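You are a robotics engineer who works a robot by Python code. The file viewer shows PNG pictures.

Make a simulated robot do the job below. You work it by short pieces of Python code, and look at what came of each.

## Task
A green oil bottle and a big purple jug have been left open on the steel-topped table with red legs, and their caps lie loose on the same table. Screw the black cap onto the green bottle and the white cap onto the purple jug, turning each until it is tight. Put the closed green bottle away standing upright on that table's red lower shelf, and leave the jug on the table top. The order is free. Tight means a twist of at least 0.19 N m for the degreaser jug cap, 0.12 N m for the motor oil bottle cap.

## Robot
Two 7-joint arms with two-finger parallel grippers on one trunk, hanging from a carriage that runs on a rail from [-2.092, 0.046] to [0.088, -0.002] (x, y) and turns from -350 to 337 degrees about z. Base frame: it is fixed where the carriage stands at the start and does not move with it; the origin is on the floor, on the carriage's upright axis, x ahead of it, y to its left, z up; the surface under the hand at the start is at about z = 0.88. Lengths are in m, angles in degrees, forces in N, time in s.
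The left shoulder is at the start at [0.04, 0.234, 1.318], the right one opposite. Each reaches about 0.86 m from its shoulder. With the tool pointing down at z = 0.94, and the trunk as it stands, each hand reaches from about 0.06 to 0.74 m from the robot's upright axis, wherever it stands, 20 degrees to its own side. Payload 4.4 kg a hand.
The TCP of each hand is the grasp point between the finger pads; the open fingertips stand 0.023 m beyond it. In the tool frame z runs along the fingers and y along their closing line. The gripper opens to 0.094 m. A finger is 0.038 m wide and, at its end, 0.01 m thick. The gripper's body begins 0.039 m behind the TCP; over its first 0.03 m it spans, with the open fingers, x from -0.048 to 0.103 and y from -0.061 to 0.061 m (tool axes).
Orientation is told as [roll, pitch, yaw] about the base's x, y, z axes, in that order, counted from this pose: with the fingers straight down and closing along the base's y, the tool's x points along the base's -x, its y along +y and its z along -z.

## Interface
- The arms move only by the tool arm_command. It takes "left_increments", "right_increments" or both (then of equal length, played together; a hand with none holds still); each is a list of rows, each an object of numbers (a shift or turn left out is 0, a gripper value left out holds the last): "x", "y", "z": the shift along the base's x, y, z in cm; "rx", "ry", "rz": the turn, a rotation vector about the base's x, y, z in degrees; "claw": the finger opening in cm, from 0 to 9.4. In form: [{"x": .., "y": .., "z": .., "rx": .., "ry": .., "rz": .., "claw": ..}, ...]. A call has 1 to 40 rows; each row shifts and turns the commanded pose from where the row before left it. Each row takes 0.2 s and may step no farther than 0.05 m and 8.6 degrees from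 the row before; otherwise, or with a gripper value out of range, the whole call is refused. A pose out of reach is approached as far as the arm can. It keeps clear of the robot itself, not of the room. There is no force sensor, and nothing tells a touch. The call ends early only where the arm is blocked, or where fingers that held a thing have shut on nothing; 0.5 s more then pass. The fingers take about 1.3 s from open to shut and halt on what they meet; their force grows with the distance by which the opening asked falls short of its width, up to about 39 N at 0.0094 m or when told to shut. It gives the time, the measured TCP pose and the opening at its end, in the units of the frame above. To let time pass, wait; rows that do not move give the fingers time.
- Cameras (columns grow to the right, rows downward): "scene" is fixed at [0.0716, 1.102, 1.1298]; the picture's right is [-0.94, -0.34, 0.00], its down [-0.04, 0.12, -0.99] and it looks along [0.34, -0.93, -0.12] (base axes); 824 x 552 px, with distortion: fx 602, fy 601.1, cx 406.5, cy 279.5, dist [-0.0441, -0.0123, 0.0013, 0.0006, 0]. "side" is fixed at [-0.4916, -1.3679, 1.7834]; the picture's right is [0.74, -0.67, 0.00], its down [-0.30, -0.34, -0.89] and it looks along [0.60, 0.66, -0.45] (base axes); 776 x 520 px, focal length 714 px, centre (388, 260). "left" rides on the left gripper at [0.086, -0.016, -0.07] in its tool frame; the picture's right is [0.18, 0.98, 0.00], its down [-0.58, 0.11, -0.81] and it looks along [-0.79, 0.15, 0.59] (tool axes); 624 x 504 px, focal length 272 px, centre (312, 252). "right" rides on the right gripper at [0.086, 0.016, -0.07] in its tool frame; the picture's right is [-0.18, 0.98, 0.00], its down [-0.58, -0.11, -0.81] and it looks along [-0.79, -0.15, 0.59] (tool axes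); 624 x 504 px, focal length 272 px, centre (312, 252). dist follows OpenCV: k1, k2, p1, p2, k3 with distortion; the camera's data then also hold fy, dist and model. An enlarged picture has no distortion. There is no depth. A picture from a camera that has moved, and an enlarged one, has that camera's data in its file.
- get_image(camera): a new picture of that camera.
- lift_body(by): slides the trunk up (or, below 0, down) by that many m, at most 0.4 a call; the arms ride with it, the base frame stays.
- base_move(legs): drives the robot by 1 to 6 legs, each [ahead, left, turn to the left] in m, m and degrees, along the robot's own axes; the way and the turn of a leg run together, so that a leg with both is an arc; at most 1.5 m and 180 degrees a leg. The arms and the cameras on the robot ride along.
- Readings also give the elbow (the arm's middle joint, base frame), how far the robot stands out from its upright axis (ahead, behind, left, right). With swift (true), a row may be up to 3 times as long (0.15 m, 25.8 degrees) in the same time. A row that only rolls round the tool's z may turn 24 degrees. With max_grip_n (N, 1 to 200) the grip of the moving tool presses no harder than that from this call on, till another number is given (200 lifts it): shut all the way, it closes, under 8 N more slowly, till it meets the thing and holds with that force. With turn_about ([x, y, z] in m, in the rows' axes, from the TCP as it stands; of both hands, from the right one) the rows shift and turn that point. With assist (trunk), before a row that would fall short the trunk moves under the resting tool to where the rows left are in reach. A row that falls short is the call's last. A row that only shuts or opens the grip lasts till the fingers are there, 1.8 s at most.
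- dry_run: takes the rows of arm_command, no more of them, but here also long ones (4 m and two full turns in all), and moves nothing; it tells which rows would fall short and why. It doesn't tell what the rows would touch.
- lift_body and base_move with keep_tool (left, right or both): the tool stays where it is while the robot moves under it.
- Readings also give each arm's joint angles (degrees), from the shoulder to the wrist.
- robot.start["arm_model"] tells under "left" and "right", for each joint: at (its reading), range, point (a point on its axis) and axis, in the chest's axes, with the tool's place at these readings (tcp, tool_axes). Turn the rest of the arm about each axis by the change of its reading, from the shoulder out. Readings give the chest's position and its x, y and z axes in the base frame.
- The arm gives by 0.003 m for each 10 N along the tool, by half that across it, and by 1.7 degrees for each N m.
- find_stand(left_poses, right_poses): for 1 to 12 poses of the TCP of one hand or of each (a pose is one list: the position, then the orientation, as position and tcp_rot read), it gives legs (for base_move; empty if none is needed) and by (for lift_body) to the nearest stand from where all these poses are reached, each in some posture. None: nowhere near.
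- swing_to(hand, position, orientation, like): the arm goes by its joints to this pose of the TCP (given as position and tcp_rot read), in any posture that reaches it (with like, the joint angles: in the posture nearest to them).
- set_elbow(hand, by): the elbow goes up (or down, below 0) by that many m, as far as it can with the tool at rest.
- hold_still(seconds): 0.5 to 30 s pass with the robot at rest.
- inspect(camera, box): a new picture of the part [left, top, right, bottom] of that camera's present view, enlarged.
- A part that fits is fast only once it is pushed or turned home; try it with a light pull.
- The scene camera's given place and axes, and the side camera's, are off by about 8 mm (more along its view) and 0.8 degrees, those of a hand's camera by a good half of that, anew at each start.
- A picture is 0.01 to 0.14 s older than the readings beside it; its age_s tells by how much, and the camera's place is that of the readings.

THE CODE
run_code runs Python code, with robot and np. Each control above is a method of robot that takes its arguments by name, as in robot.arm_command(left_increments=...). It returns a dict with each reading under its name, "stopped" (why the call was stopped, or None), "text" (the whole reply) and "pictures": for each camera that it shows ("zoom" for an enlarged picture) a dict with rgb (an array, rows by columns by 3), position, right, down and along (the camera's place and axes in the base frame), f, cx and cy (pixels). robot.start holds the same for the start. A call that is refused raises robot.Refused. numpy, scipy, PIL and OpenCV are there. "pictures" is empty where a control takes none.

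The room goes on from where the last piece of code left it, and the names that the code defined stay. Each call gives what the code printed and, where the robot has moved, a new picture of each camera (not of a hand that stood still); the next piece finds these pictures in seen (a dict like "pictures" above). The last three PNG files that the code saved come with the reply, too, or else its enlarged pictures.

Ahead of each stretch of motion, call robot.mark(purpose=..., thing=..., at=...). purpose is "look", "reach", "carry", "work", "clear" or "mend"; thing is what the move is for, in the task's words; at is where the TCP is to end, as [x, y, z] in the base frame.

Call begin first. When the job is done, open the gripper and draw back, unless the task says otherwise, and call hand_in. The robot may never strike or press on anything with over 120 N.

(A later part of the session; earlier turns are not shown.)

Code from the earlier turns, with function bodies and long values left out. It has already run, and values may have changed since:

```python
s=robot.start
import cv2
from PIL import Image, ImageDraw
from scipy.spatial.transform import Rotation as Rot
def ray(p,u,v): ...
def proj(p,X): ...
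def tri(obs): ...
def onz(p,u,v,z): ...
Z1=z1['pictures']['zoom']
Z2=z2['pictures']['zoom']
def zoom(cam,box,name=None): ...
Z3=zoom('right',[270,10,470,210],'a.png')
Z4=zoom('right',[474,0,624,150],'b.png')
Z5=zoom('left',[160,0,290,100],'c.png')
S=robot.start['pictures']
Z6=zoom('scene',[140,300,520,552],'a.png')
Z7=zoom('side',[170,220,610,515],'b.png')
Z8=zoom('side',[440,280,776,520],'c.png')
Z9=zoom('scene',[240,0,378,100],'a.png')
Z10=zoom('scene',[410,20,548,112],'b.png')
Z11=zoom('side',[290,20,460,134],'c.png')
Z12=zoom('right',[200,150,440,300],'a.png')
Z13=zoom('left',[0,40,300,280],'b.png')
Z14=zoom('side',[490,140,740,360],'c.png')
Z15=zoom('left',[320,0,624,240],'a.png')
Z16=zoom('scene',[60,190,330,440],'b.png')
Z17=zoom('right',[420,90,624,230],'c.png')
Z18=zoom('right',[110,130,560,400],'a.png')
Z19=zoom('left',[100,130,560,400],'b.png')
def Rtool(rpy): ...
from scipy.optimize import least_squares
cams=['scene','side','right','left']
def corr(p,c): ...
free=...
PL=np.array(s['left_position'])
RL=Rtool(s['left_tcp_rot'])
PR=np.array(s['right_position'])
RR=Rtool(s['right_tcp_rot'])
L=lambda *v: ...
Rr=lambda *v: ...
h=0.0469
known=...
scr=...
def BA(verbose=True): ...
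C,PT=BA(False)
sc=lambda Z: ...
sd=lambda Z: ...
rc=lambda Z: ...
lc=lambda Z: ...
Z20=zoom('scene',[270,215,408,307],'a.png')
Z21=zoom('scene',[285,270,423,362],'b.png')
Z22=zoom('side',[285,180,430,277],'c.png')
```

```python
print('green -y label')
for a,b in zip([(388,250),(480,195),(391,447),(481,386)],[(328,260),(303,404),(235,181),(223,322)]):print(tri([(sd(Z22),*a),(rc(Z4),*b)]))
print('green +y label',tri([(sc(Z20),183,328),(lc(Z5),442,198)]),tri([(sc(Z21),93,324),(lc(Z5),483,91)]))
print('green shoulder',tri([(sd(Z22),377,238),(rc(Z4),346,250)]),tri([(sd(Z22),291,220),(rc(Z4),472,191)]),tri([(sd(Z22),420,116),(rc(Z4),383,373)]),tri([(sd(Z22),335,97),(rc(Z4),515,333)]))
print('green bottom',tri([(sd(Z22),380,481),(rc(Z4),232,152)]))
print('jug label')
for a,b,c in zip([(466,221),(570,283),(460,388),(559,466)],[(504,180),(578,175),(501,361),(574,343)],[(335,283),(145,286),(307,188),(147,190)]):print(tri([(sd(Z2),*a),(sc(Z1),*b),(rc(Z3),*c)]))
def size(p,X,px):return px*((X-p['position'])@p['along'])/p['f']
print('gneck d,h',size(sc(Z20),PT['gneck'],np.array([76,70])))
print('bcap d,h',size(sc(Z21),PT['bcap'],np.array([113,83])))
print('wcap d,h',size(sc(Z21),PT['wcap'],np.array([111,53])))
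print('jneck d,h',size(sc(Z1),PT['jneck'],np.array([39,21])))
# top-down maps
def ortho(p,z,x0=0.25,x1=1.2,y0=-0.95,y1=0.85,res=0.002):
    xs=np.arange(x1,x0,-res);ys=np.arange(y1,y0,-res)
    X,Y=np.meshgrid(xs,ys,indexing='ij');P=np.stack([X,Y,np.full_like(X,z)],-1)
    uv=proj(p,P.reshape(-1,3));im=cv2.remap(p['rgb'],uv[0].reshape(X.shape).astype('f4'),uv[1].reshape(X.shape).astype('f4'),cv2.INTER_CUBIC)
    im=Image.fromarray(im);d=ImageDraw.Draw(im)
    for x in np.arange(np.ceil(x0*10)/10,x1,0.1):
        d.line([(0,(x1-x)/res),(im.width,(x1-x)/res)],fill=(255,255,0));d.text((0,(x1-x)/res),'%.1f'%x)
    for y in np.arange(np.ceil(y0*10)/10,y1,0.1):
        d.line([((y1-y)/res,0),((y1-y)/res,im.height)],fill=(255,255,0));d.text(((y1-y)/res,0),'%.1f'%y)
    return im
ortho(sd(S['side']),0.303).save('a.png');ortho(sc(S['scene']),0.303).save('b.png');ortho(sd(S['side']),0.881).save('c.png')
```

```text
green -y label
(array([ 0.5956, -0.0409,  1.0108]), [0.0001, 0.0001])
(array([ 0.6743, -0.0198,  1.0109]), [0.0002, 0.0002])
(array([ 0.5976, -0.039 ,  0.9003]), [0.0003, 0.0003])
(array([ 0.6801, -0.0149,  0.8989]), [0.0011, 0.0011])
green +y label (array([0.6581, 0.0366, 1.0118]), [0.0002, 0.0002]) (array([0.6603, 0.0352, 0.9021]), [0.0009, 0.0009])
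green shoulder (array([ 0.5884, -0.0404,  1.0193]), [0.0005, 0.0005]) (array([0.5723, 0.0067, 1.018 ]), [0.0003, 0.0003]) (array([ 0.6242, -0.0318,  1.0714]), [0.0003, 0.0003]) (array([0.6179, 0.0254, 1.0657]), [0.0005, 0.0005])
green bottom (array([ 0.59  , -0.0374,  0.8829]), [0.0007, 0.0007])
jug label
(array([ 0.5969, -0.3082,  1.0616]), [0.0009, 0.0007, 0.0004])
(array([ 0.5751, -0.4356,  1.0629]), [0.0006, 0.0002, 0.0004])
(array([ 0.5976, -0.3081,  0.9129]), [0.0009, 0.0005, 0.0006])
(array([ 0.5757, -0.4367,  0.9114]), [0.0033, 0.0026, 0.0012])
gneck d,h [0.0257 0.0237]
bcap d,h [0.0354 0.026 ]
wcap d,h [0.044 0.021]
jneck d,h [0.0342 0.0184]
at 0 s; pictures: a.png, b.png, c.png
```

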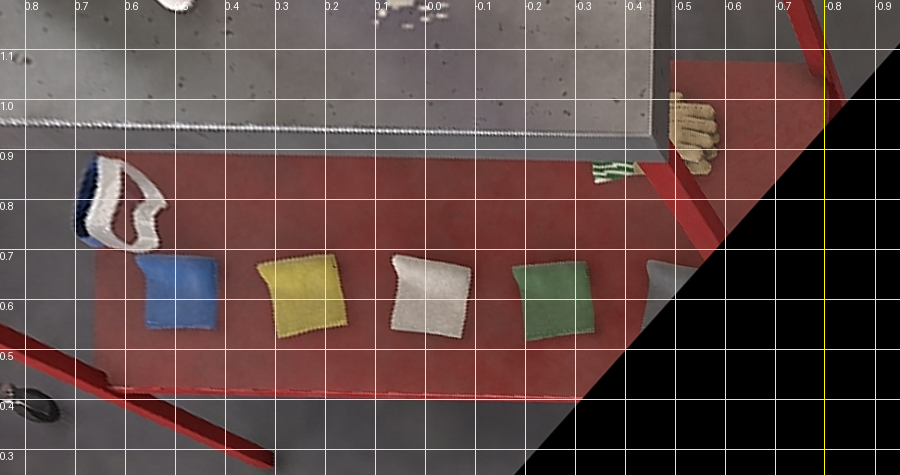

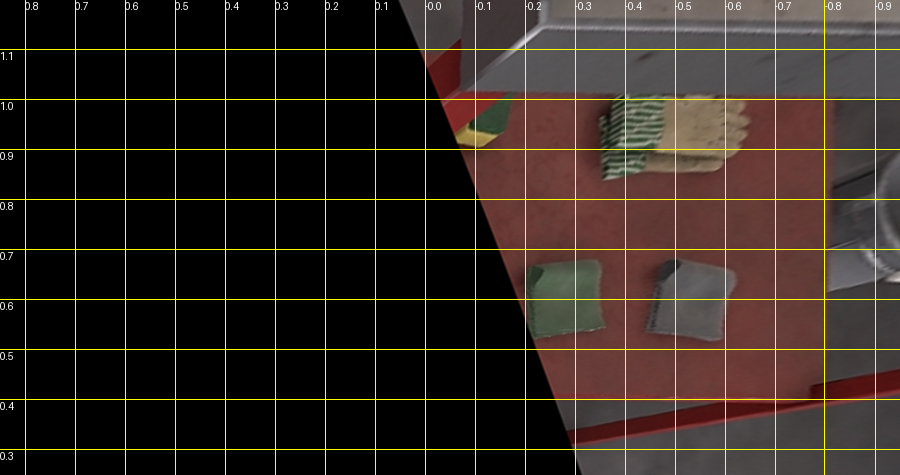

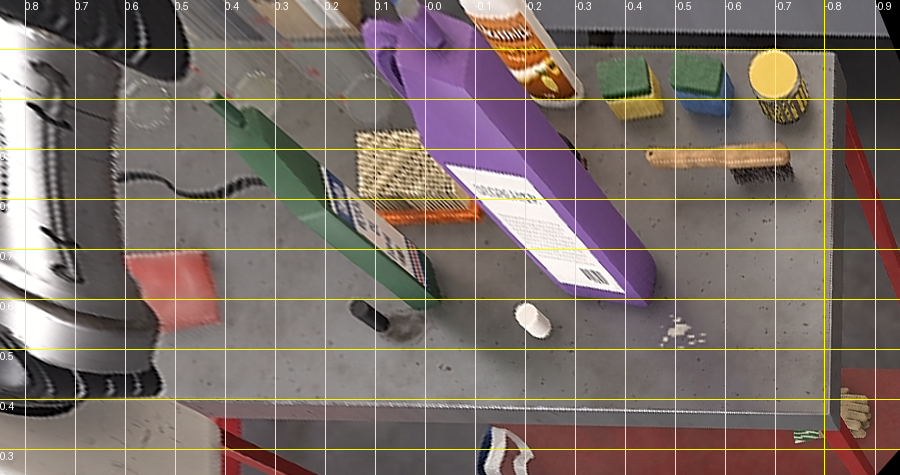

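```python
Z23=zoom('scene',[320,170,458,262],'a.png')
Z24=zoom('side',[405,185,535,272],'b.png')
Z25=zoom('right',[285,125,400,218],'c.png')
r=robot.dry_run(right_increments=[{'x':12.4,'y':16.2,'z':-45},{'z':-9},{'z':33},{'x':8.1,'y':-19.9},{'z':-5}])
print({k:v for k,v in r.items() if k!='pictures'})
help(robot)
```

```text
{'stopped': None, 'text': 'every row is in reach', 'every row is in reach': ''}
Help on Robot in module __main__ object:

class Robot(builtins.object)
 |  Methods defined here:
 |
 |  __getattr__(self, name)
 |
 |  __init__(self)
 |      Initialize self.  See help(type(self)) for accurate signature.
 |
 |  ----------------------------------------------------------------------
 |  Data descriptors defined here:
 |
 |  __dict__
 |      dictionary for instance variables
 |
 |  __weakref__
 |      list of weak references to the object
 |
 |  ----------------------------------------------------------------------
 |  Data and other attributes defined here:
 |
 |  Refused = <class '__main__.Refused'>
at 0 s; pictures: scene, side, a.png, b.png, c.png
```

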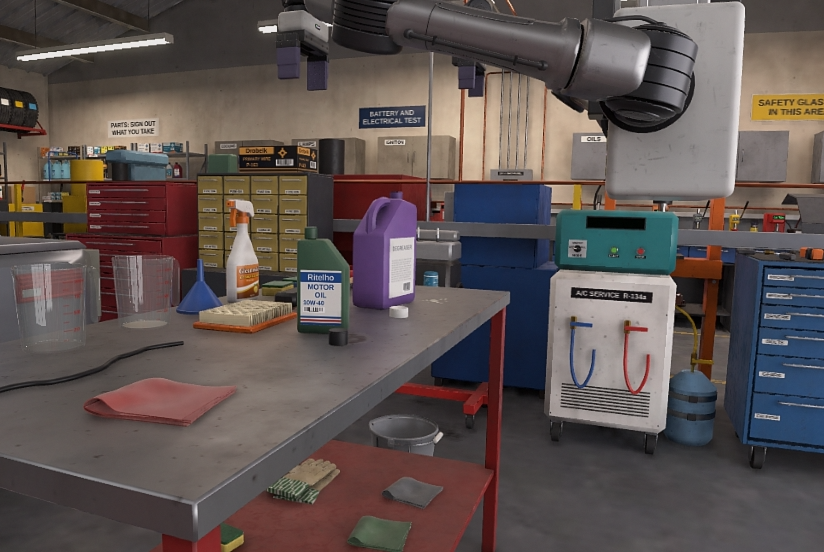

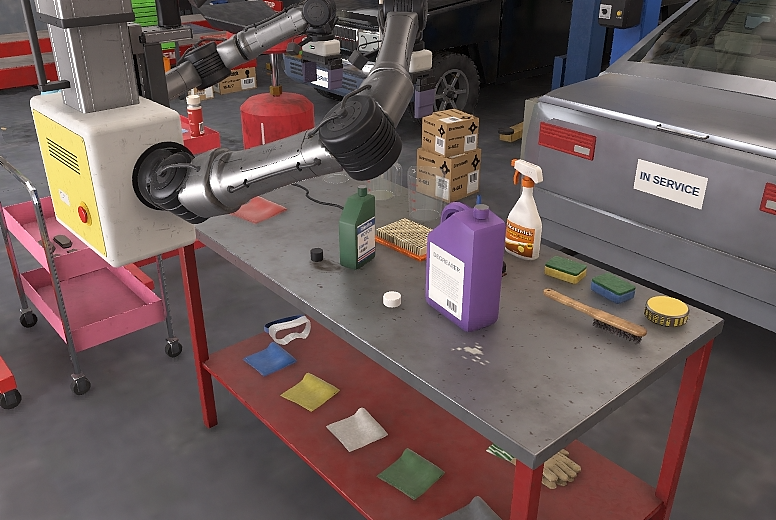

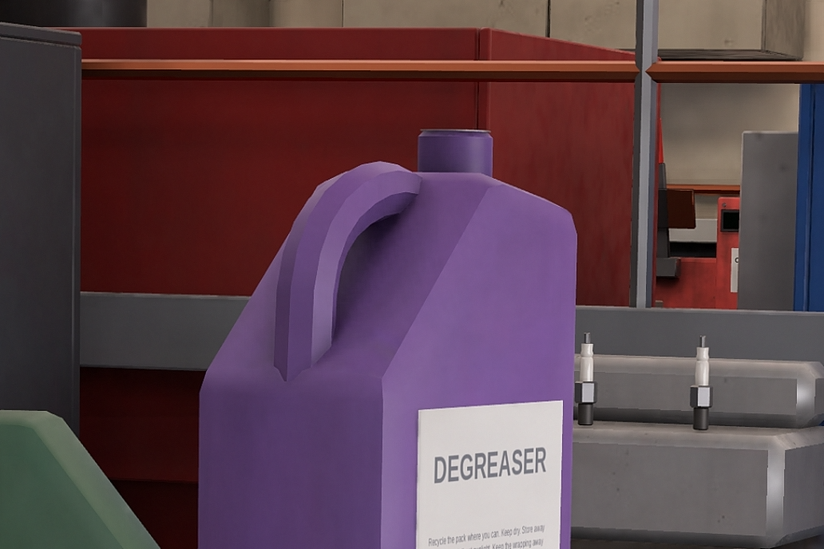

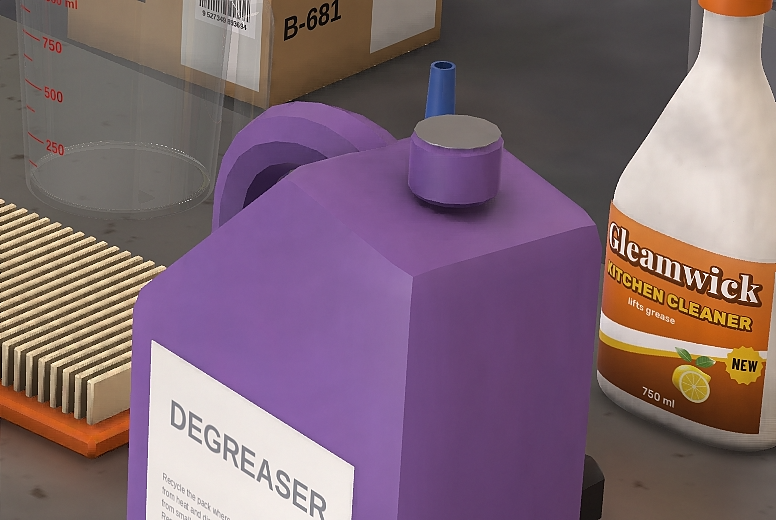

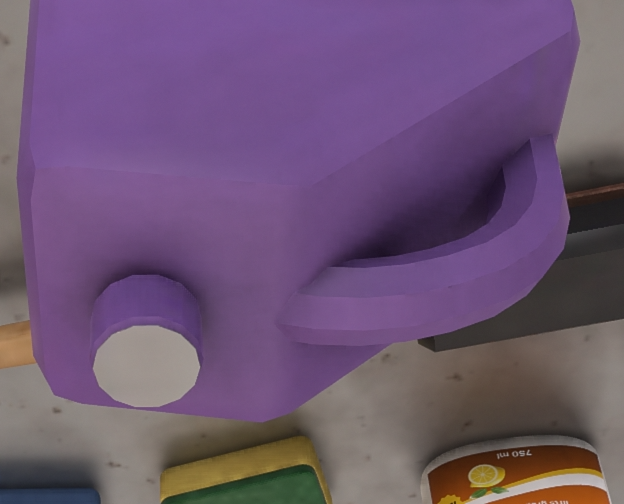

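```python
JN,e=tri([(sc(Z23),455.5,130.5),(sd(Z24),457.5,131.5),(rc(Z25),147,366)]);print(JN,e)
hb,e=tri([(sc(Z23),286,381),(rc(Z25),554,137)]);print('handle foot',hb,e,np.degrees(np.arctan2(*(hb-JN)[:2])))
a=np.radians(9.7);ju=np.array([np.sin(a),np.cos(a),0]);jn=np.array([np.cos(a),-np.sin(a),0])
def onplane(p,u,v,P,n):
    o,d=ray(p,u,v);return o+d*((P-o)@n)/(d@n)
J=lambda X:np.array([(X-JN)@ju,(X-JN)@jn,X[2]])
print('ridge right');
for uv in [(278,322),(305,328),(345,331),(385,329),(425,322),(462,311),(497,295),(527,274),(550,248),(564,220),(565,195),(554,137)]:print(J(onplane(rc(Z25),*uv,JN,jn)))
print('slope edge',J(tri([(sc(Z23),383,377),(rc(Z25),570,31),(sd(Z24),140,291)])[0]),J(tri([(sc(Z23),478,207),(rc(Z25),305,186),(sd(Z24),285,178)])[0]))
for uv in [(286,381),(290,300),(295,260),(303,230),(315,205),(330,185),(345,172),(365,164),(382,162)]:print('scene',J(onplane(sc(Z23),*uv,JN,jn)))
print('handle width',size(sc(Z23),hb,46))
AM=s['arm_model']
def fk(hand,q,chest=np.array(s['chest position']),Rc=np.eye(3)):
    m=AM[hand];R=np.eye(3);t=np.zeros(3);pts=[];axs=[]
    for i in range(7):
        p=np.array(m['point'][i]);ax=np.array(m['axis'][i]);ax=ax/np.linalg.norm(ax)
        pts.append(R@p+t);axs.append(R@ax)
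        Ri=Rot.from_rotvec(ax*np.radians(q[i]-m['at'][i])).as_matrix()
        t=t+R@(p-Ri@p);R=R@Ri
    T=np.array(m['tool_axes']).T
    return chest+Rc@(R@np.array(m['tcp'])+t),Rc@R@T,chest+np.array(pts)@Rc.T,np.array(axs)@Rc.T
def ik(hand,P,R,q0,w=0.002,**kw):
    lo,hi=np.array(AM[hand]['range']).T
    def f(q):
        p,r,_,_=fk(hand,q,**kw)
        return np.r_[(p-P)*100,Rot.from_matrix(r@R.T).as_rotvec()*30,w*(q-q0)]
    o=least_squares(f,np.clip(q0,lo+.01,hi-.01),bounds=(lo,hi));return o.x,np.linalg.norm(o.fun[:6])
def Rdir(az,down,roll=0):
    # fingers point to azimuth az, 'down' degrees under the horizontal, camera below
    return Rot.from_euler('z',az,degrees=True).as_matrix()@Rot.from_euler('y',-(90-down),degrees=True).as_matrix()@np.diag([-1,1,-1.])@Rot.from_euler('z',roll,degrees=True).as_matrix()
def rpy(R):return Rot.from_matrix(R@np.diag([-1,1,-1.])).as_euler('xyz',degrees=True)
qL0=np.array(s['left_joint angles']);qR0=np.array(s['right_joint angles'])
for dn in (20,30,40,50):
  for roll in (0,180):
    P=JN+ju*0.12;P[2]=1.135
    R=Rdir(-99.7,dn,roll);q,e=ik('left',P,R,qL0);pts=fk('left',q)[2]
    print(dn,roll,q.round(0),round(e,3),'elbow',pts[3],'wrist',pts[5])
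```

```text
[ 0.6262 -0.4312  1.1817] [0.0008, 0.0006, 0.0004]
handle foot [ 0.6491 -0.2935  1.0727] [0.0019, 0.0019] 9.439861496863944
ridge right
[0.0401 0.     1.1622]
[0.0481 0.     1.1651]
[0.06   0.     1.1668]
[0.0722 0.     1.1661]
[ 0.0846 -0.      1.1631]
[0.0965 0.     1.1583]
[ 0.1082 -0.      1.151 ]
[ 0.119  -0.      1.1411]
[0.1283 0.     1.1285]
[0.1352 0.     1.1143]
[ 0.1378 -0.      1.1011]
[0.1397 0.     1.0687]
slope edge [ 0.1343 -0.0429  1.0757] [ 0.0482 -0.0391  1.1503]
scene [0.1414 0.     1.0738]
scene [0.1388 0.     1.1074]
scene [ 0.1351 -0.      1.124 ]
scene [ 0.129  -0.      1.1365]
scene [ 0.1197 -0.      1.1471]
scene [0.1078 0.     1.1557]
scene [ 0.0957 -0.      1.1615]
scene [0.0792 0.     1.1653]
scene [0.0649 0.     1.1666]
handle width 0.019199773050964694
20 0 [ 78. -23. -90.  19. 153. -53. -87.] 5.081 elbow [0.3652 0.0582 1.2507] wrist [ 0.6242 -0.1341  1.1978]
20 180 [ 78. -23. -90.  19. 153. -53.  93.] 5.081 elbow [0.3652 0.0582 1.2508] wrist [ 0.6242 -0.1341  1.1978]
30 0 [ 80. -23. -90.  20. 141. -53. -78.] 5.236 elbow [0.3674 0.0582 1.2628] wrist [ 0.6217 -0.1429  1.2205]
30 180 [ 80. -23. -90.  20. 142. -53. 102.] 5.235 elbow [0.3674 0.0582 1.2629] wrist [ 0.6217 -0.1429  1.2205]
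40 0 [ 82. -23. -90.  23. 130. -55. -69.] 5.699 elbow [0.3691 0.0582 1.2739] wrist [ 0.6164 -0.1532  1.2412]
40 180 [ 82. -23. -90.  23. 130. -55. 111.] 5.699 elbow [0.3691 0.0582 1.274 ] wrist [ 0.6164 -0.1531  1.2412]
50 0 [ 84. -23. -90.  25. 119. -58. -61.] 6.463 elbow [0.3702 0.0582 1.2836] wrist [ 0.6087 -0.1641  1.2591]
50 180 [ 84. -23. -90.  25. 119. -58. 119.] 6.462 elbow [0.3702 0.0582 1.2836] wrist [ 0.6087 -0.1641  1.2591]
at 0 s; pictures: none, as the robot has not moved
```

```python
ga=np.radians(15.5);gu=np.array([np.cos(ga),np.sin(ga),0]);gn=np.array([-np.sin(ga),np.cos(ga),0])
GN=PT['gneck'].copy()
for X in ([0.5956,-0.0409,0],[0.6743,-0.0198,0],[0.5976,-0.039,0],[0.6801,-0.0149,0],[0.6581,0.0366,0],[0.6603,0.0352,0],[0.5884,-0.0404,0],[0.5723,0.0067,0],[0.6242,-0.0318,0],[0.6179,0.0254,0]):print(round((X-GN)@gu,4),round((X-GN)@gn,4),end=' | ')
print()
HP=JN+ju*0.119;HP[2]=1.135;HR=Rdir(-99.7,35)
GP=GN-gu*0.052;GP[2]=0.998;GR=Rdir(15.5,25)
def sim(hand,q,poses,show=True,**kw):
    out=[]
    for nm,P,R in poses:
        p0,r0,_,_=fk(hand,q,**kw);rv=Rot.from_matrix(R@r0.T).as_rotvec();n=int(max(np.linalg.norm(P-p0)/0.04,np.degrees(np.linalg.norm(rv))/8,1))+1;em=0
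        for k in range(1,n+1):
            q,e=ik(hand,p0+(P-p0)*k/n,Rot.from_rotvec(rv*k/n).as_matrix()@r0,q,**kw);em=max(em,e)
        pts=fk(hand,q,**kw)[2];out.append(q)
        if show:print(' ',hand,nm,q.round(0),'err',round(em,2),'elbow',pts[3].round(2),'wrist',pts[5].round(2))
    return out
A=np.array
for bx,hd in ((0.06,-15),(0.08,-20),(0.04,-20)):
    print(bx,hd);kw=dict(chest=A([bx,0,1.3177]),Rc=Rot.from_euler('z',hd,degrees=True).as_matrix())
    sim('right',qR0,[('wcap',A([.545,-.233,.908]),Rtool([0,0,-43])),('up',A([.54,-.25,1.2]),Rtool([0,0,-30])),('neck',A([.626,-.431,1.19]),Rtool([0,0,-5])),('pre',GP-gu*0.1+[0,0,.04],GR),('green',GP,GR)],**kw)
    sim('left',qL0,[('handle',HP,HR),('up',A([.6,-.1,1.25]),Rtool([0,0,-40])),('bcap',A([.552,.086,.908]),Rtool([0,0,15])),('gneck',A([.652,.005,1.11]),Rtool([0,0,90]))],**kw)
```

```text
-0.0666 -0.0287 | 0.0148 -0.0294 | -0.0642 -0.0274 | 0.0217 -0.0263 | 0.0143 0.0293 | 0.016 0.0273 | -0.0734 -0.0263 | -0.0764 0.0234 | -0.0366 -0.0276 | -0.0274 0.0292 | 
0.06 -15
  right wcap [  81.   20. -119.   84.  -96.   58.  -85.] err 0.0 elbow [ 0.35 -0.43  1.25] wrist [ 0.55 -0.23  1.07]
  right up [ 107.   30. -107.   99.  -76.   80. -100.] err 0.0 elbow [ 0.31 -0.48  1.41] wrist [ 0.54 -0.25  1.36]
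  right neck [ 101.   33. -106.   67.  -77.   85. -158.] err 0.0 elbow [ 0.31 -0.49  1.37] wrist [ 0.63 -0.43  1.35]
  right pre [ 112.  -21. -147.  117. -164.   72.  -26.] err 2.84 elbow [ 0.39 -0.18  1.42] wrist [ 0.36 -0.05  1.12]
  right green [ 101.  -20. -147.   93. -164.   57.  -37.] err 3.15 elbow [ 0.41 -0.19  1.36] wrist [ 0.46 -0.02  1.08]
  left handle [ 68.  -2. -60.  54.  91. -57. -47.] err 0.0 elbow [0.49 0.09 1.19] wrist [ 0.67 -0.18  1.23]
  left up [  89.   18.  -72.   87.   88. -107.   44.] err 0.0 elbow [0.53 0.21 1.32] wrist [ 0.6  -0.1   1.41]
  left bcap [ 53.  44. -82. 104.  60. -79.  91.] err 0.0 elbow [0.45 0.39 1.15] wrist [0.55 0.09 1.07]
  left gneck [  69.   30.  -65.   91.   71. -103.  159.] err 0.0 elbow [0.51 0.29 1.21] wrist [0.65 0.01 1.27]
0.08 -20
  right wcap [  81.   16. -118.   84.  -97.   58.  -85.] err 0.0 elbow [ 0.35 -0.43  1.24] wrist [ 0.55 -0.23  1.07]
  right up [ 107.   26. -105.   99.  -76.   80. -100.] err 0.0 elbow [ 0.31 -0.48  1.41] wrist [ 0.54 -0.25  1.36]
  right neck [ 101.   28. -105.   66.  -77.   85. -159.] err 0.0 elbow [ 0.31 -0.49  1.37] wrist [ 0.63 -0.43  1.35]
  right pre [ 111.  -23. -144.  117. -164.   72.  -29.] err 3.16 elbow [ 0.4  -0.19  1.42] wrist [ 0.36 -0.05  1.12]
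  right green [ 101.  -23. -145.   93. -164.   56.  -39.] err 3.34 elbow [ 0.41 -0.2   1.36] wrist [ 0.46 -0.03  1.08]
  left handle [ 66.   8. -62.  67.  88. -54. -37.] err 0.0 elbow [0.53 0.11 1.18] wrist [ 0.67 -0.18  1.23]
  left up [  87.   25.  -71.   96.   90. -108.   51.] err 0.0 elbow [0.57 0.21 1.31] wrist [ 0.6  -0.1   1.41]
  left bcap [ 50.  51. -82. 111.  58. -78.  97.] err 0.0 elbow [0.48 0.39 1.16] wrist [0.55 0.09 1.07]
  left gneck [  67.   39.  -65.  100.   74. -103.  165.] err 0.0 elbow [0.54 0.31 1.21] wrist [0.65 0.01 1.27]
0.04 -20
  right wcap [  80.   12. -117.   73.  -92.   59.  -93.] err 0.0 elbow [ 0.32 -0.4   1.24] wrist [ 0.55 -0.23  1.07]
  right up [ 106.   21. -105.   89.  -75.   81. -106.] err 0.0 elbow [ 0.29 -0.45  1.41] wrist [ 0.54 -0.25  1.36]
  right neck [  99.   20. -105.   51.  -76.   86. -166.] err 0.0 elbow [ 0.3  -0.45  1.36] wrist [ 0.63 -0.43  1.35]
  right pre [ 111.  -23. -145.  110. -164.   65.  -30.] err 3.26 elbow [ 0.36 -0.19  1.42] wrist [ 0.36 -0.05  1.12]
  right green [  99.  -23. -146.   84. -164.   49.  -41.] err 3.13 elbow [ 0.37 -0.2   1.35] wrist [ 0.46 -0.03  1.08]
  left handle [ 68.   5. -58.  56.  92. -57. -46.] err 0.0 elbow [0.49 0.09 1.19] wrist [ 0.67 -0.18  1.23]
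  left up [  88.   24.  -71.   88.   88. -108.   43.] err 0.0 elbow [0.53 0.21 1.31] wrist [ 0.6  -0.1   1.41]
  left bcap [ 51.  50. -80. 104.  61. -77.  91.] err 0.0 elbow [0.45 0.38 1.16] wrist [0.55 0.09 1.07]
  left gneck [  68.   37.  -64.   91.   73. -102.  159.] err 0.0 elbow [0.51 0.29 1.21] wrist [0.65 0.01 1.27]
at 0 s; pictures: none, as the robot has not moved
```

```python
def family(hand,P,R,q0,q3s,**kw):
    lo,hi=np.array(AM[hand]['range']).T
    for q3 in q3s:
        best=None
        for q5,q6 in ((q0[4],q0[5]),(0,-60),(0,60),(120,60),(-120,60),(120,-60),(-120,-60)):
            q=np.array(q0,float);q[2]=q3;q[4]=q5;q[5]=q6
            def f(q):
                p,r,_,_=fk(hand,q,**kw);return np.r_[(p-P)*100,Rot.from_matrix(r@R.T).as_rotvec()*30,(q[2]-q3)*.3]
            o=least_squares(f,np.clip(q,lo+1,hi-1),bounds=(lo,hi))
            if o.cost<1e-3 and (best is None or not any(np.abs(o.x-b).max()<2 for b in best)):
                best=(best or [])+[o.x];print('   ',o.x.round(0),'elbow',fk(hand,o.x,**kw)[2][3].round(2))
KW=lambda bx,hd,dz=0:dict(chest=A([bx,0,1.3177+dz]),Rc=Rot.from_euler('z',hd,degrees=True).as_matrix())
q=A([70,10,-100,90,-100,60,-60.])
print('green');family('right',GP,GR,q,(-60,-80,-100,-120),**KW(.06,-15))
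print('out');family('right',A([.26,-.14,1.02]),Rdir(0,25),q,(-60,-80,-100,-120),**KW(-.2,0))
print('low');family('right',A([.26,-.14,.5]),Rdir(0,25),q,(-60,-80,-100,-120),**KW(-.2,0,-.4))
print('shelf');family('right',A([.475,-.14,.42]),Rdir(0,25),q,(-60,-80,-100,-120),**KW(-.2,0,-.4))
print(robot.find_stand(left_poses=[list(HP)+list(rpy(HR))],right_poses=[[.545,-.233,.908,0,0,-43],[.626,-.431,1.19,0,0,-5],list(GP)+list(rpy(GR))])['text'])
```

```text
green
    [ 31.   3. -60.  93. -10. -52.  42.] elbow [ 0.24 -0.28  1.  ]
    [ 47.   9. -80.  93.  -8. -56.  66.] elbow [ 0.3  -0.33  1.07]
    [  63.    9. -100.   93.   -5.  -58.   88.] elbow [ 0.35 -0.35  1.14]
    [  79.    3. -120.   93.   -1.  -59.  110.] elbow [ 0.39 -0.32  1.23]
out
    [ 24.  37. -60. 127. -20. -78.  69.] elbow [-0.02 -0.44  1.04]
    [  24.   37.  -60.  127.  160.   78. -111.] elbow [-0.02 -0.44  1.04]
    [ 41.  41. -80. 127. -17. -84.  84.] elbow [ 0.04 -0.46  1.1 ]
    [ 41.  41. -80. 127. 163.  84. -96.] elbow [ 0.04 -0.46  1.1 ]
    [  59.   41. -100.  127.  -13.  -87.   98.] elbow [ 0.09 -0.46  1.16]
    [  76.   37. -120.  127.   -8.  -90.  114.] elbow [ 0.14 -0.44  1.22]
low
    [ 15.  33. -60. 110. -33. -63.  78.] elbow [-0.06 -0.42  0.6 ]
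    [  15.   33.  -60.  110.  147.   63. -102.] elbow [-0.06 -0.42  0.6 ]
    [ 30.  37. -80. 110. -30. -71.  92.] elbow [ 0.   -0.44  0.65]
    [ 30.  37. -80. 110. 150.  71. -88.] elbow [ 0.   -0.44  0.65]
    [  46.   37. -100.  110.  -26.  -77.  105.] elbow [ 0.06 -0.44  0.69]
    [  46.   37. -100.  110.  154.   77.  -75.] elbow [ 0.06 -0.44  0.69]
    [  61.   33. -120.  110.  -19.  -83.  119.] elbow [ 0.12 -0.42  0.74]
    [  61.   33. -120.  110.  161.   83.  -61.] elbow [ 0.12 -0.42  0.74]
shelf
    [ 37.  13. -60.  52. -36. -32.  91.] elbow [ 0.07 -0.29  0.63]
    [ 37.  13. -60.  52. 144.  32. -89.] elbow [ 0.07 -0.29  0.63]
    [ 45.  16. -80.  52. -30. -37. 105.] elbow [ 0.1  -0.31  0.66]
    [ 45.  16. -80.  52. 150.  37. -75.] elbow [ 0.1  -0.31  0.66]
    [  53.   16. -100.   52.  -23.  -41.  117.] elbow [ 0.13 -0.31  0.69]
    [  53.   16. -100.   52.  157.   41.  -63.] elbow [ 0.13 -0.31  0.69]
    [  61.   13. -120.   52.  -15.  -44.  130.] elbow [ 0.16 -0.29  0.72]
legs: [[0.0845, -0.0019, 0.0], [0.0, 0.0, -30.0]]
by: 0.0
at 0 s; pictures: scene, side
```

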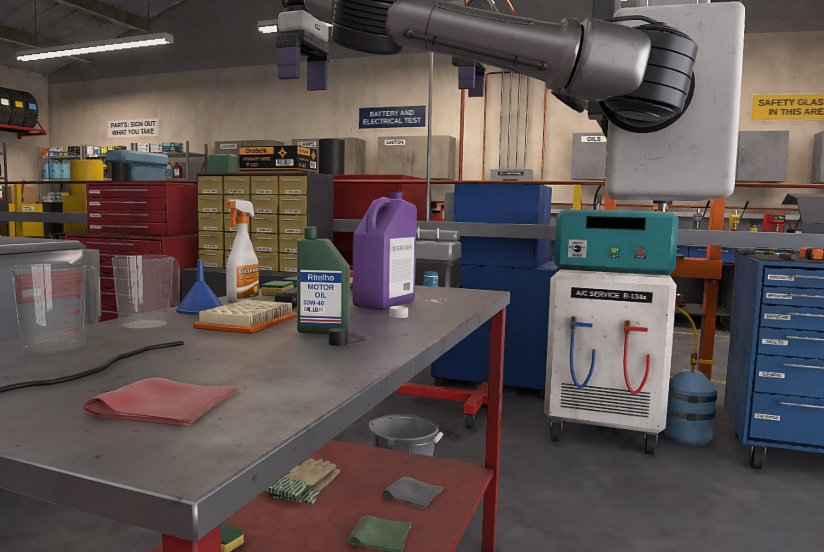

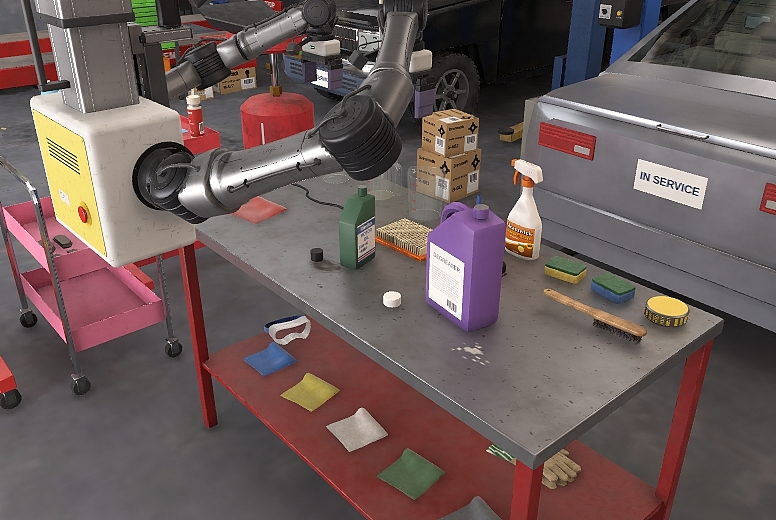

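```python
from scipy.interpolate import PchipInterpolator
from scipy.spatial.transform import Slerp
ST=dict(s)
def upd(r,show=True):
    ST.update({k:v for k,v in r.items() if k!='pictures'})
    if show:print(r['text'])
    return r
def cur(h):return A(ST[h+'_position']),Rtool(ST[h+'_tcp_rot'])
def ckw():return dict(chest=A(ST['chest position']),Rc=A(ST['chest axes']).T)
def bez(P,t):
    P=A(P,float)
    while len(P)>1:P=P[:-1]*(1-t)+P[1:]*t
    return P[0]
def ease(t,a=0.25):
    t=np.clip(t,0,1);v=1/(1-a)
    return np.where(t<a,v*t*t/(2*a),np.where(t>1-a,1-v*(1-t)**2/(2*a),v*(t-a/2)))
def torows(Ps,Rs,claws=None):
    rows=[]
    for i in range(1,len(Ps)):
        d=(Ps[i]-Ps[i-1])*100;rv=Rot.from_matrix(Rs[i]@Rs[i-1].T).as_rotvec(degrees=True)
        row=dict(zip(('x','y','z','rx','ry','rz'),[round(float(v),4) for v in np.r_[d,rv]]))
        if claws is not None and claws[i] is not None:row['claw']=float(claws[i])
        rows.append(row)
    return rows
def path(h,ctrl,R1=None,n=None,claw=None,start=None,rspan=(0,1),vmax=4.2,wmax=8.0,claw_at=0.0):
    P0,R0=start or cur(h);R1=R0 if R1 is None else R1
    ts=np.linspace(0,1,200);pts=A([bez([P0]+list(ctrl),t) for t in ts]);Ls=np.r_[0,np.cumsum(np.linalg.norm(np.diff(pts,axis=0),axis=1))]+ts*1e-9
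    rv=Rot.from_matrix(R1@R0.T).as_rotvec()
    for m in ([n] if n else range(2,80)):
        u=ease(np.linspace(0,1,m+1))
        Ps=A([[np.interp(x*Ls[-1],Ls,pts[:,k]) for k in range(3)] for x in u])
        ur=ease((np.linspace(0,1,m+1)-rspan[0])/(rspan[1]-rspan[0]))
        Rs=[Rot.from_rotvec(rv*x).as_matrix()@R0 for x in ur]
        if np.linalg.norm(np.diff(Ps,axis=0),axis=1).max()*100<=vmax and np.diff(ur).max()*np.degrees(np.linalg.norm(rv))<=wmax:break
    path.last=(Ps,Rs)
    return torows(Ps,Rs,[claw if i/m>=claw_at else None for i in range(m+1)])
WC=PT['wcap'].copy()
robot.mark(purpose='reach',thing='white cap',at=[float(WC[0]),float(WC[1]),0.909])
r=upd(robot.base_move(legs=[[0.06,0.008,-17]]))
```

```text
t: 1.6
left_position: [0.6781, -0.0704, 1.3756]
left_tcp_rot: [0.0, -0.1, -16.9]
left_opening: 0.0938
left_joint angles: [101.1, 17.3, -70.4, 65.2, 90.4, -115.2, 49.9]
left_elbow: [0.5305, 0.1876, 1.3993]
right_position: [0.3493, -0.5016, 1.4459]
right_tcp_rot: [0.0, -0.2, -16.9]
right_opening: 0.0936
right_joint angles: [137.0, 63.0, -103.1, 98.5, -63.8, 115.2, -141.1]
right_elbow: [0.0708, -0.5857, 1.4553]
trunk travel left (down, up): [-0.455, 0.315]
robot x, y, heading: [0.0618, -0.002, -16.9]
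stands out: [0.666, 0.094, 0.399, 0.628]
chest position: [0.0604, -0.0024, 1.3181]
chest axes: [[0.9569, -0.2905, 0.0], [0.2905, 0.9569, 0.0001], [-0.0001, -0.0001, 1.0]]
at 2 s; pictures: scene, right, left, side
```

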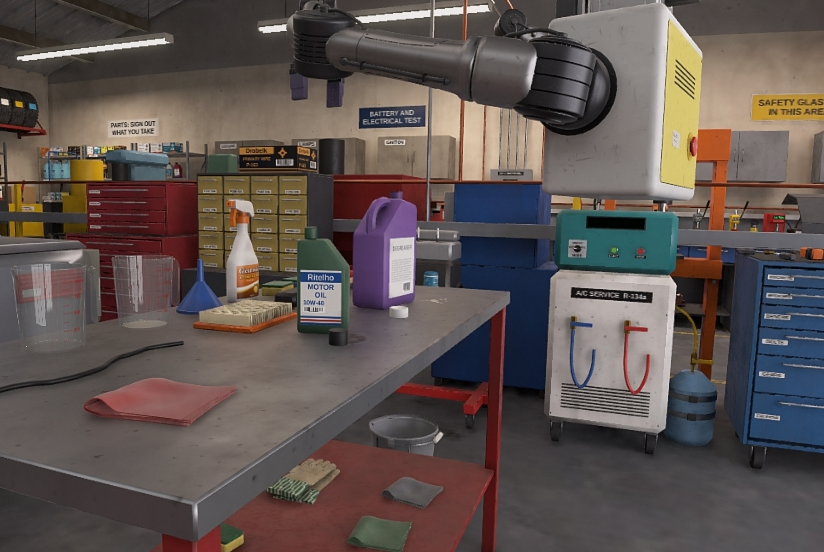

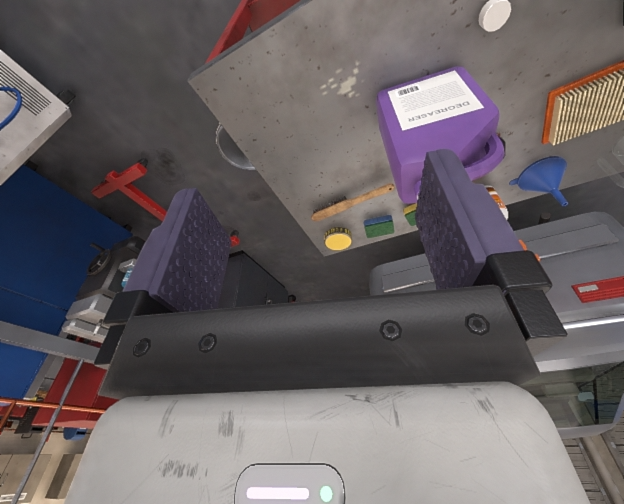

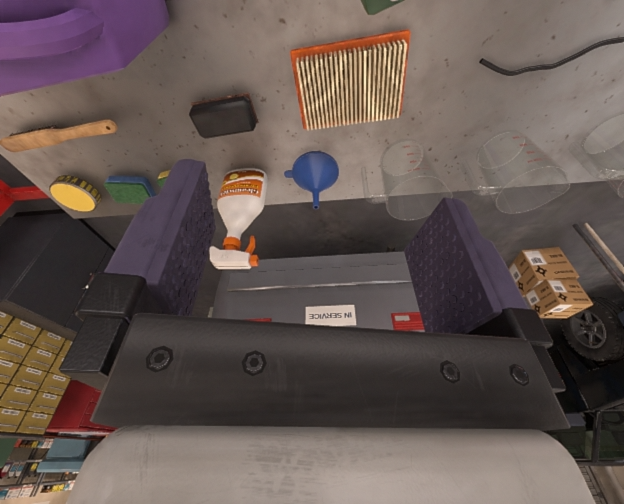

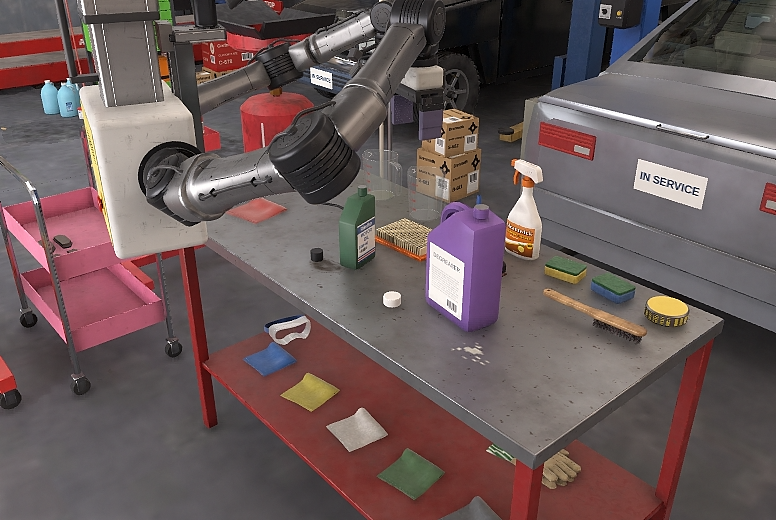

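```python
V1={k:dict(v) for k,v in seen.items()}
Z26=zoom('right',[300,0,624,260]);Z27=zoom('left',[0,0,420,280])
rows=path('right',[[0.50,-0.245,1.22],[0.538,-0.229,0.965]],Rtool([0,0,-40]),claw=7.0,rspan=(0,0.8))
print(len(rows),robot.dry_run(right_increments=rows)['text'])
r=upd(robot.arm_command(right_increments=rows))
```

```text
20 every row is in reach
t: 6.0
left_position: [0.6782, -0.0708, 1.3755]
left_tcp_rot: [0.0, -0.1, -16.9]
left_opening: 0.0938
left_joint angles: [101.1, 17.2, -70.4, 65.2, 90.4, -115.2, 49.9]
left_elbow: [0.5305, 0.1876, 1.3993]
right_position: [0.5391, -0.228, 0.9647]
right_tcp_rot: [0.0, 0.3, -39.8]
right_opening: 0.0702
right_joint angles: [89.2, 18.8, -121.0, 89.0, -90.0, 58.7, -86.7]
right_elbow: [0.3513, -0.433, 1.296]
right joints allow a turn about the tool's z of: [260.0, -80.0]
trunk travel left (down, up): [-0.455, 0.315]
robot x, y, heading: [0.062, -0.002, -16.9]
stands out: [0.666, 0.094, 0.399, 0.41]
chest position: [0.0606, -0.0024, 1.3178]
chest axes: [[0.9567, -0.291, 0.0], [0.291, 0.9567, 0.0001], [0.0, -0.0001, 1.0]]
at 6 s; pictures: scene, right, side, 033_zoom.png, 034_zoom.png
```

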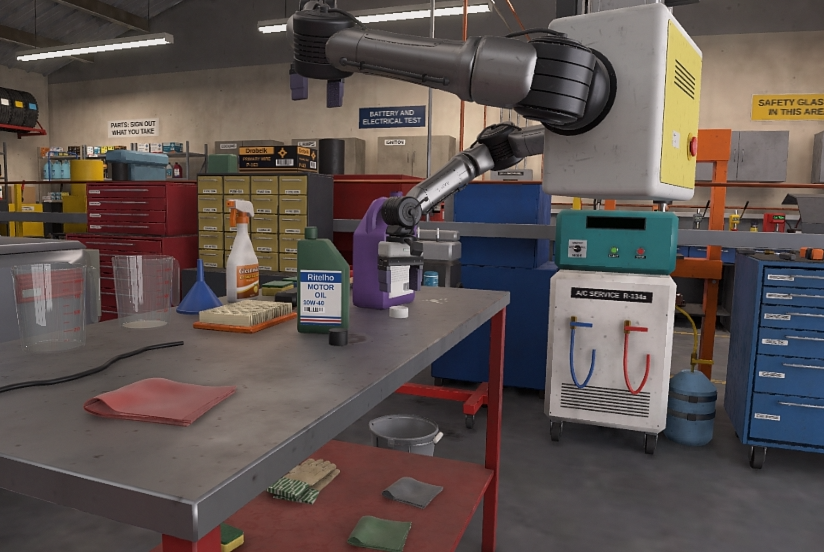

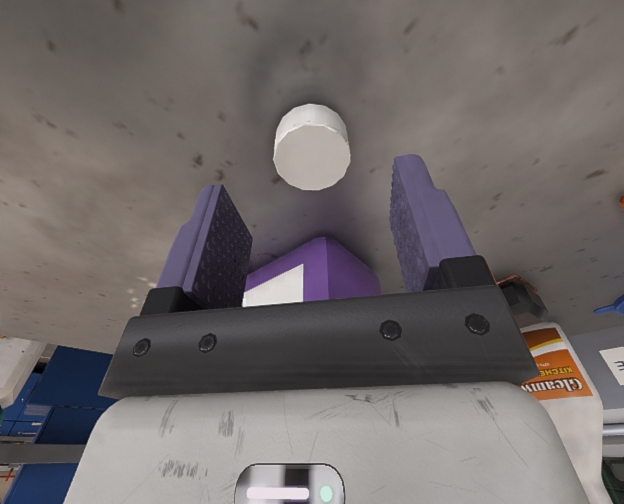

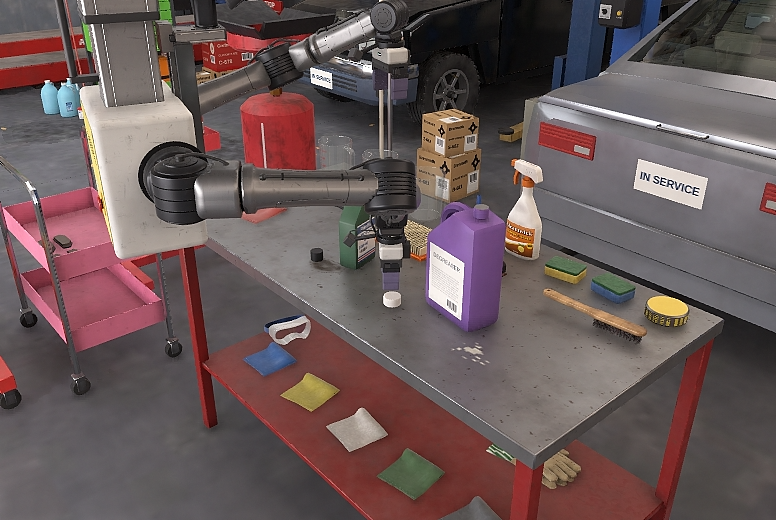

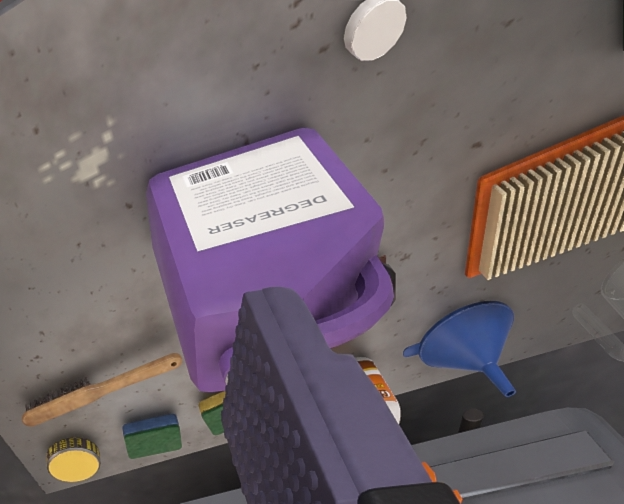

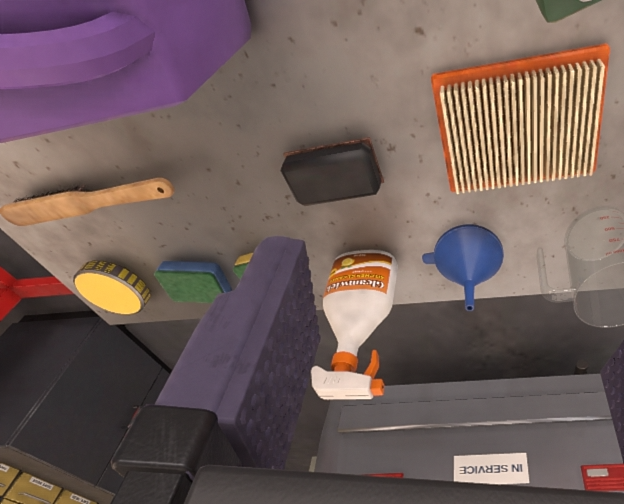

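```python
def circ(c,r,R=np.eye(3),n=48):
    t=np.linspace(0,2*np.pi,n+1);return A(c)+r*(np.outer(np.cos(t),R[:,0])+np.outer(np.sin(t),R[:,1]))
def fing(h):
    P,R=cur(h);o=ST[h+'_opening']/2;out=[]
    for sy in(-1,1):
        out.append(A([P+R@A([x,sy*o,z]) for x,z in ((-0.019,-0.0),(-0.019,0.023),(0.019,0.023),(0.019,-0.0))]))
        out.append(A([P+R@A([x,sy*(o+y),0.023]) for x,y in ((-0.019,0),(-0.019,0.01),(0.019,0.01),(0.019,0))]))
    return out
def over(p,lines,name,dots=()):
    im=Image.fromarray(p['rgb']);d=ImageDraw.Draw(im)
    for l in lines:d.line([tuple(x) for x in proj(p,l).T],fill=(255,255,0))
    for l in dots:
        for x in proj(p,l).T:d.ellipse([x[0]-1,x[1]-1,x[0]+1,x[1]+1],fill=(255,0,0))
    im.save(name)
def zat(cam,X,w=None):
    p=corr(robot.get_image(camera=cam)['pictures'][cam] if cam in('left','right') else S[cam],C[cam]);H,W=p['rgb'].shape[:2]
    w=w or W/6;hh=w*H/W;u,v=proj(p,X);u=np.clip(u,w/2,W-w/2);v=np.clip(v,hh/2,H-hh/2)
    raw=zoom(cam,[int(round(u-w/2)),int(round(v-hh/2)),int(round(u+w/2)),int(round(v+hh/2))]);q=corr(raw,C[cam]);q['raw']=raw;return q
cap=[circ(WC,0.022),circ([WC[0],WC[1],0.882],0.022)]
Z28=zat('scene',WC+[0,0,.03]);Z29=zat('side',WC+[0,0,.03]);Z30=zat('right',WC,160)
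for Z,nm in((Z28,'a.png'),(Z29,'b.png'),(Z30,'c.png')):over(Z,fing('right'),nm,cap)
ST2=dict(ST)
```

```text
at 6 s; pictures: a.png, b.png, c.png
```

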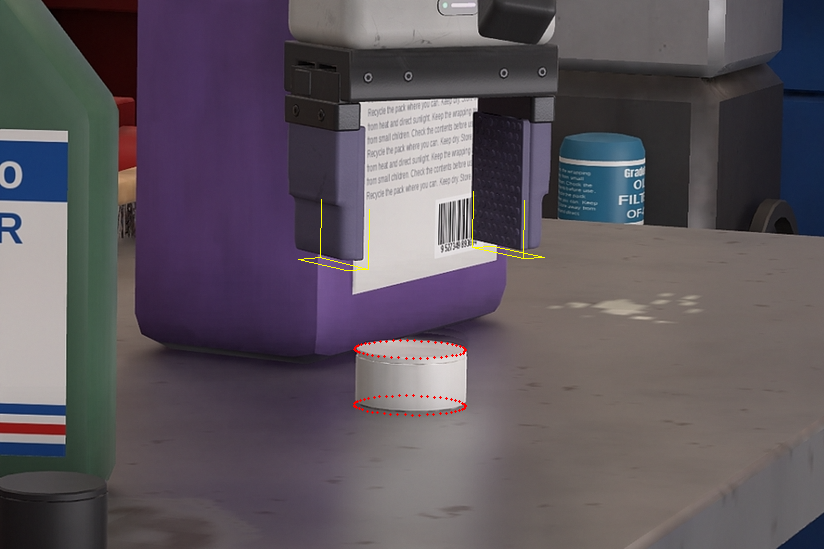

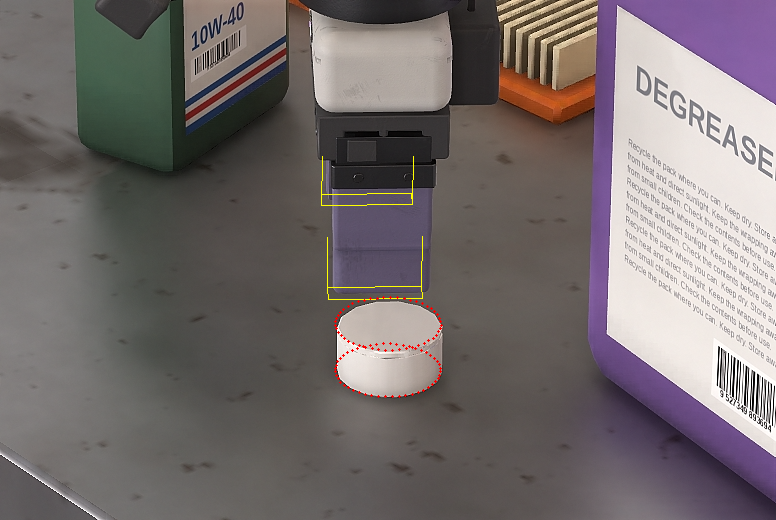

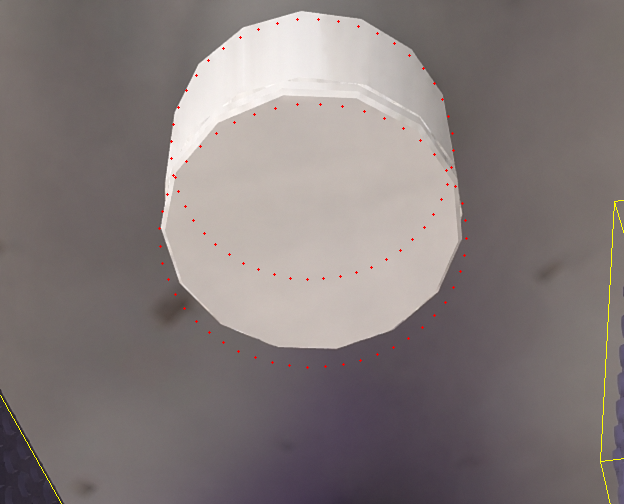

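```python
def TF(st,h):
    P=A(st[h+'_position']);R=Rtool(st[h+'_tcp_rot']);return lambda *v:P+R@A(v)
def cen(p,c,r,uv):
    q=proj(p,circ(c,r));return A(uv)+proj(p,c)-(q.max(1)+q.min(1))/2
T2=TF(ST2,'right');o=0.0351
known+=[('scene',Z28['raw'],498,245.5,T2(0,-o,.023),2),('scene',Z28['raw'],322,255,T2(0,o+.01,.023),2.5),('side',Z29['raw'],381.5,293.5,T2(0,-o-.01,.023),2)]
scr+=[('scene',Z28['raw'],T2,A([(542,72),(504,73),(408,76),(368,77)]),2)]
free['wcap']+=[('scene',Z28['raw'],411,348.5),('side',Z29['raw'],389,326.5),('right',Z30['raw'],*cen(Z30,WC,.021,(312,222))),('right',Z26,380,33)]
free['tin']+=[('right',Z26,74,464),('left',Z27,109,294)]
free['funnel']+=[('right',Z26,510,394),('left',Z27,470,308)]
free['nozzle']+=[('left',Z27,383,388)]
free['filtA']+=[('right',Z26,482,177),('left',Z27,433,75)]
free['filtB']+=[('left',Z27,608,45)]
free['jneck']+=[('scene',Z23,455.5,130.5),('side',Z24,457.5,131.5),('right',Z25,147,366)]
C,PT=BA(False)
WC=PT['wcap'].copy()
cap=[circ(WC,0.021),circ(WC-[0,0,0.021],0.022)]
for Z,c,nm in((Z28,'scene','a.png'),(Z29,'side','b.png'),(Z30,'right','c.png')):over(corr(Z['raw'],C[c]),fing('right'),nm,cap)
```

```text
scene [-0.0004 -0.0003  0.0051] [ 0.6317  1.0164 -0.8811]
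side [-0.0102 -0.0019 -0.0125] [-0.0735  0.2963 -0.0897]
right [-0.0006  0.0001  0.0008] [0.0653 0.3469 0.1467]
left [-0.0051 -0.0046  0.0055] [0.5055 0.077  0.1477]
[ 0.0263 -0.0483  0.0215  0.0392]
gneck [0.6516 0.005  1.0944] [0.0008 0.0008 0.0012]
jneck [ 0.6265 -0.4314  1.1794] [0.0008 0.0007 0.0008]
bcap [0.5509 0.0877 0.9047] [0.0011 0.0014 0.0012]
wcap [ 0.5445 -0.2325  0.9011] [0.0005 0.0006 0.0007]
tin [ 0.994  -0.7237  0.91  ] [0.0033 0.0022 0.0027]
filtA [ 0.7537 -0.1201  0.8853] [0.0014 0.0012 0.002 ]
filtB [0.7457 0.0785 0.8892] [0.0015 0.0014 0.0022]
cable [0.8059 0.2111 0.8828] [0.0021 0.0021 0.002 ]
nozzle [ 1.0055 -0.2166  1.1405] [0.0026 0.0017 0.0017]
funnel [ 1.0088 -0.1036  1.0055] [0.0021 0.0019 0.0017]
sponge [ 0.9892 -0.4342  0.9097] [0.0028 0.002  0.0025]
sponge2 [ 0.9962 -0.5752  0.9108] [0.0047 0.0023 0.0036]
at 6 s; pictures: a.png, b.png, c.png
```

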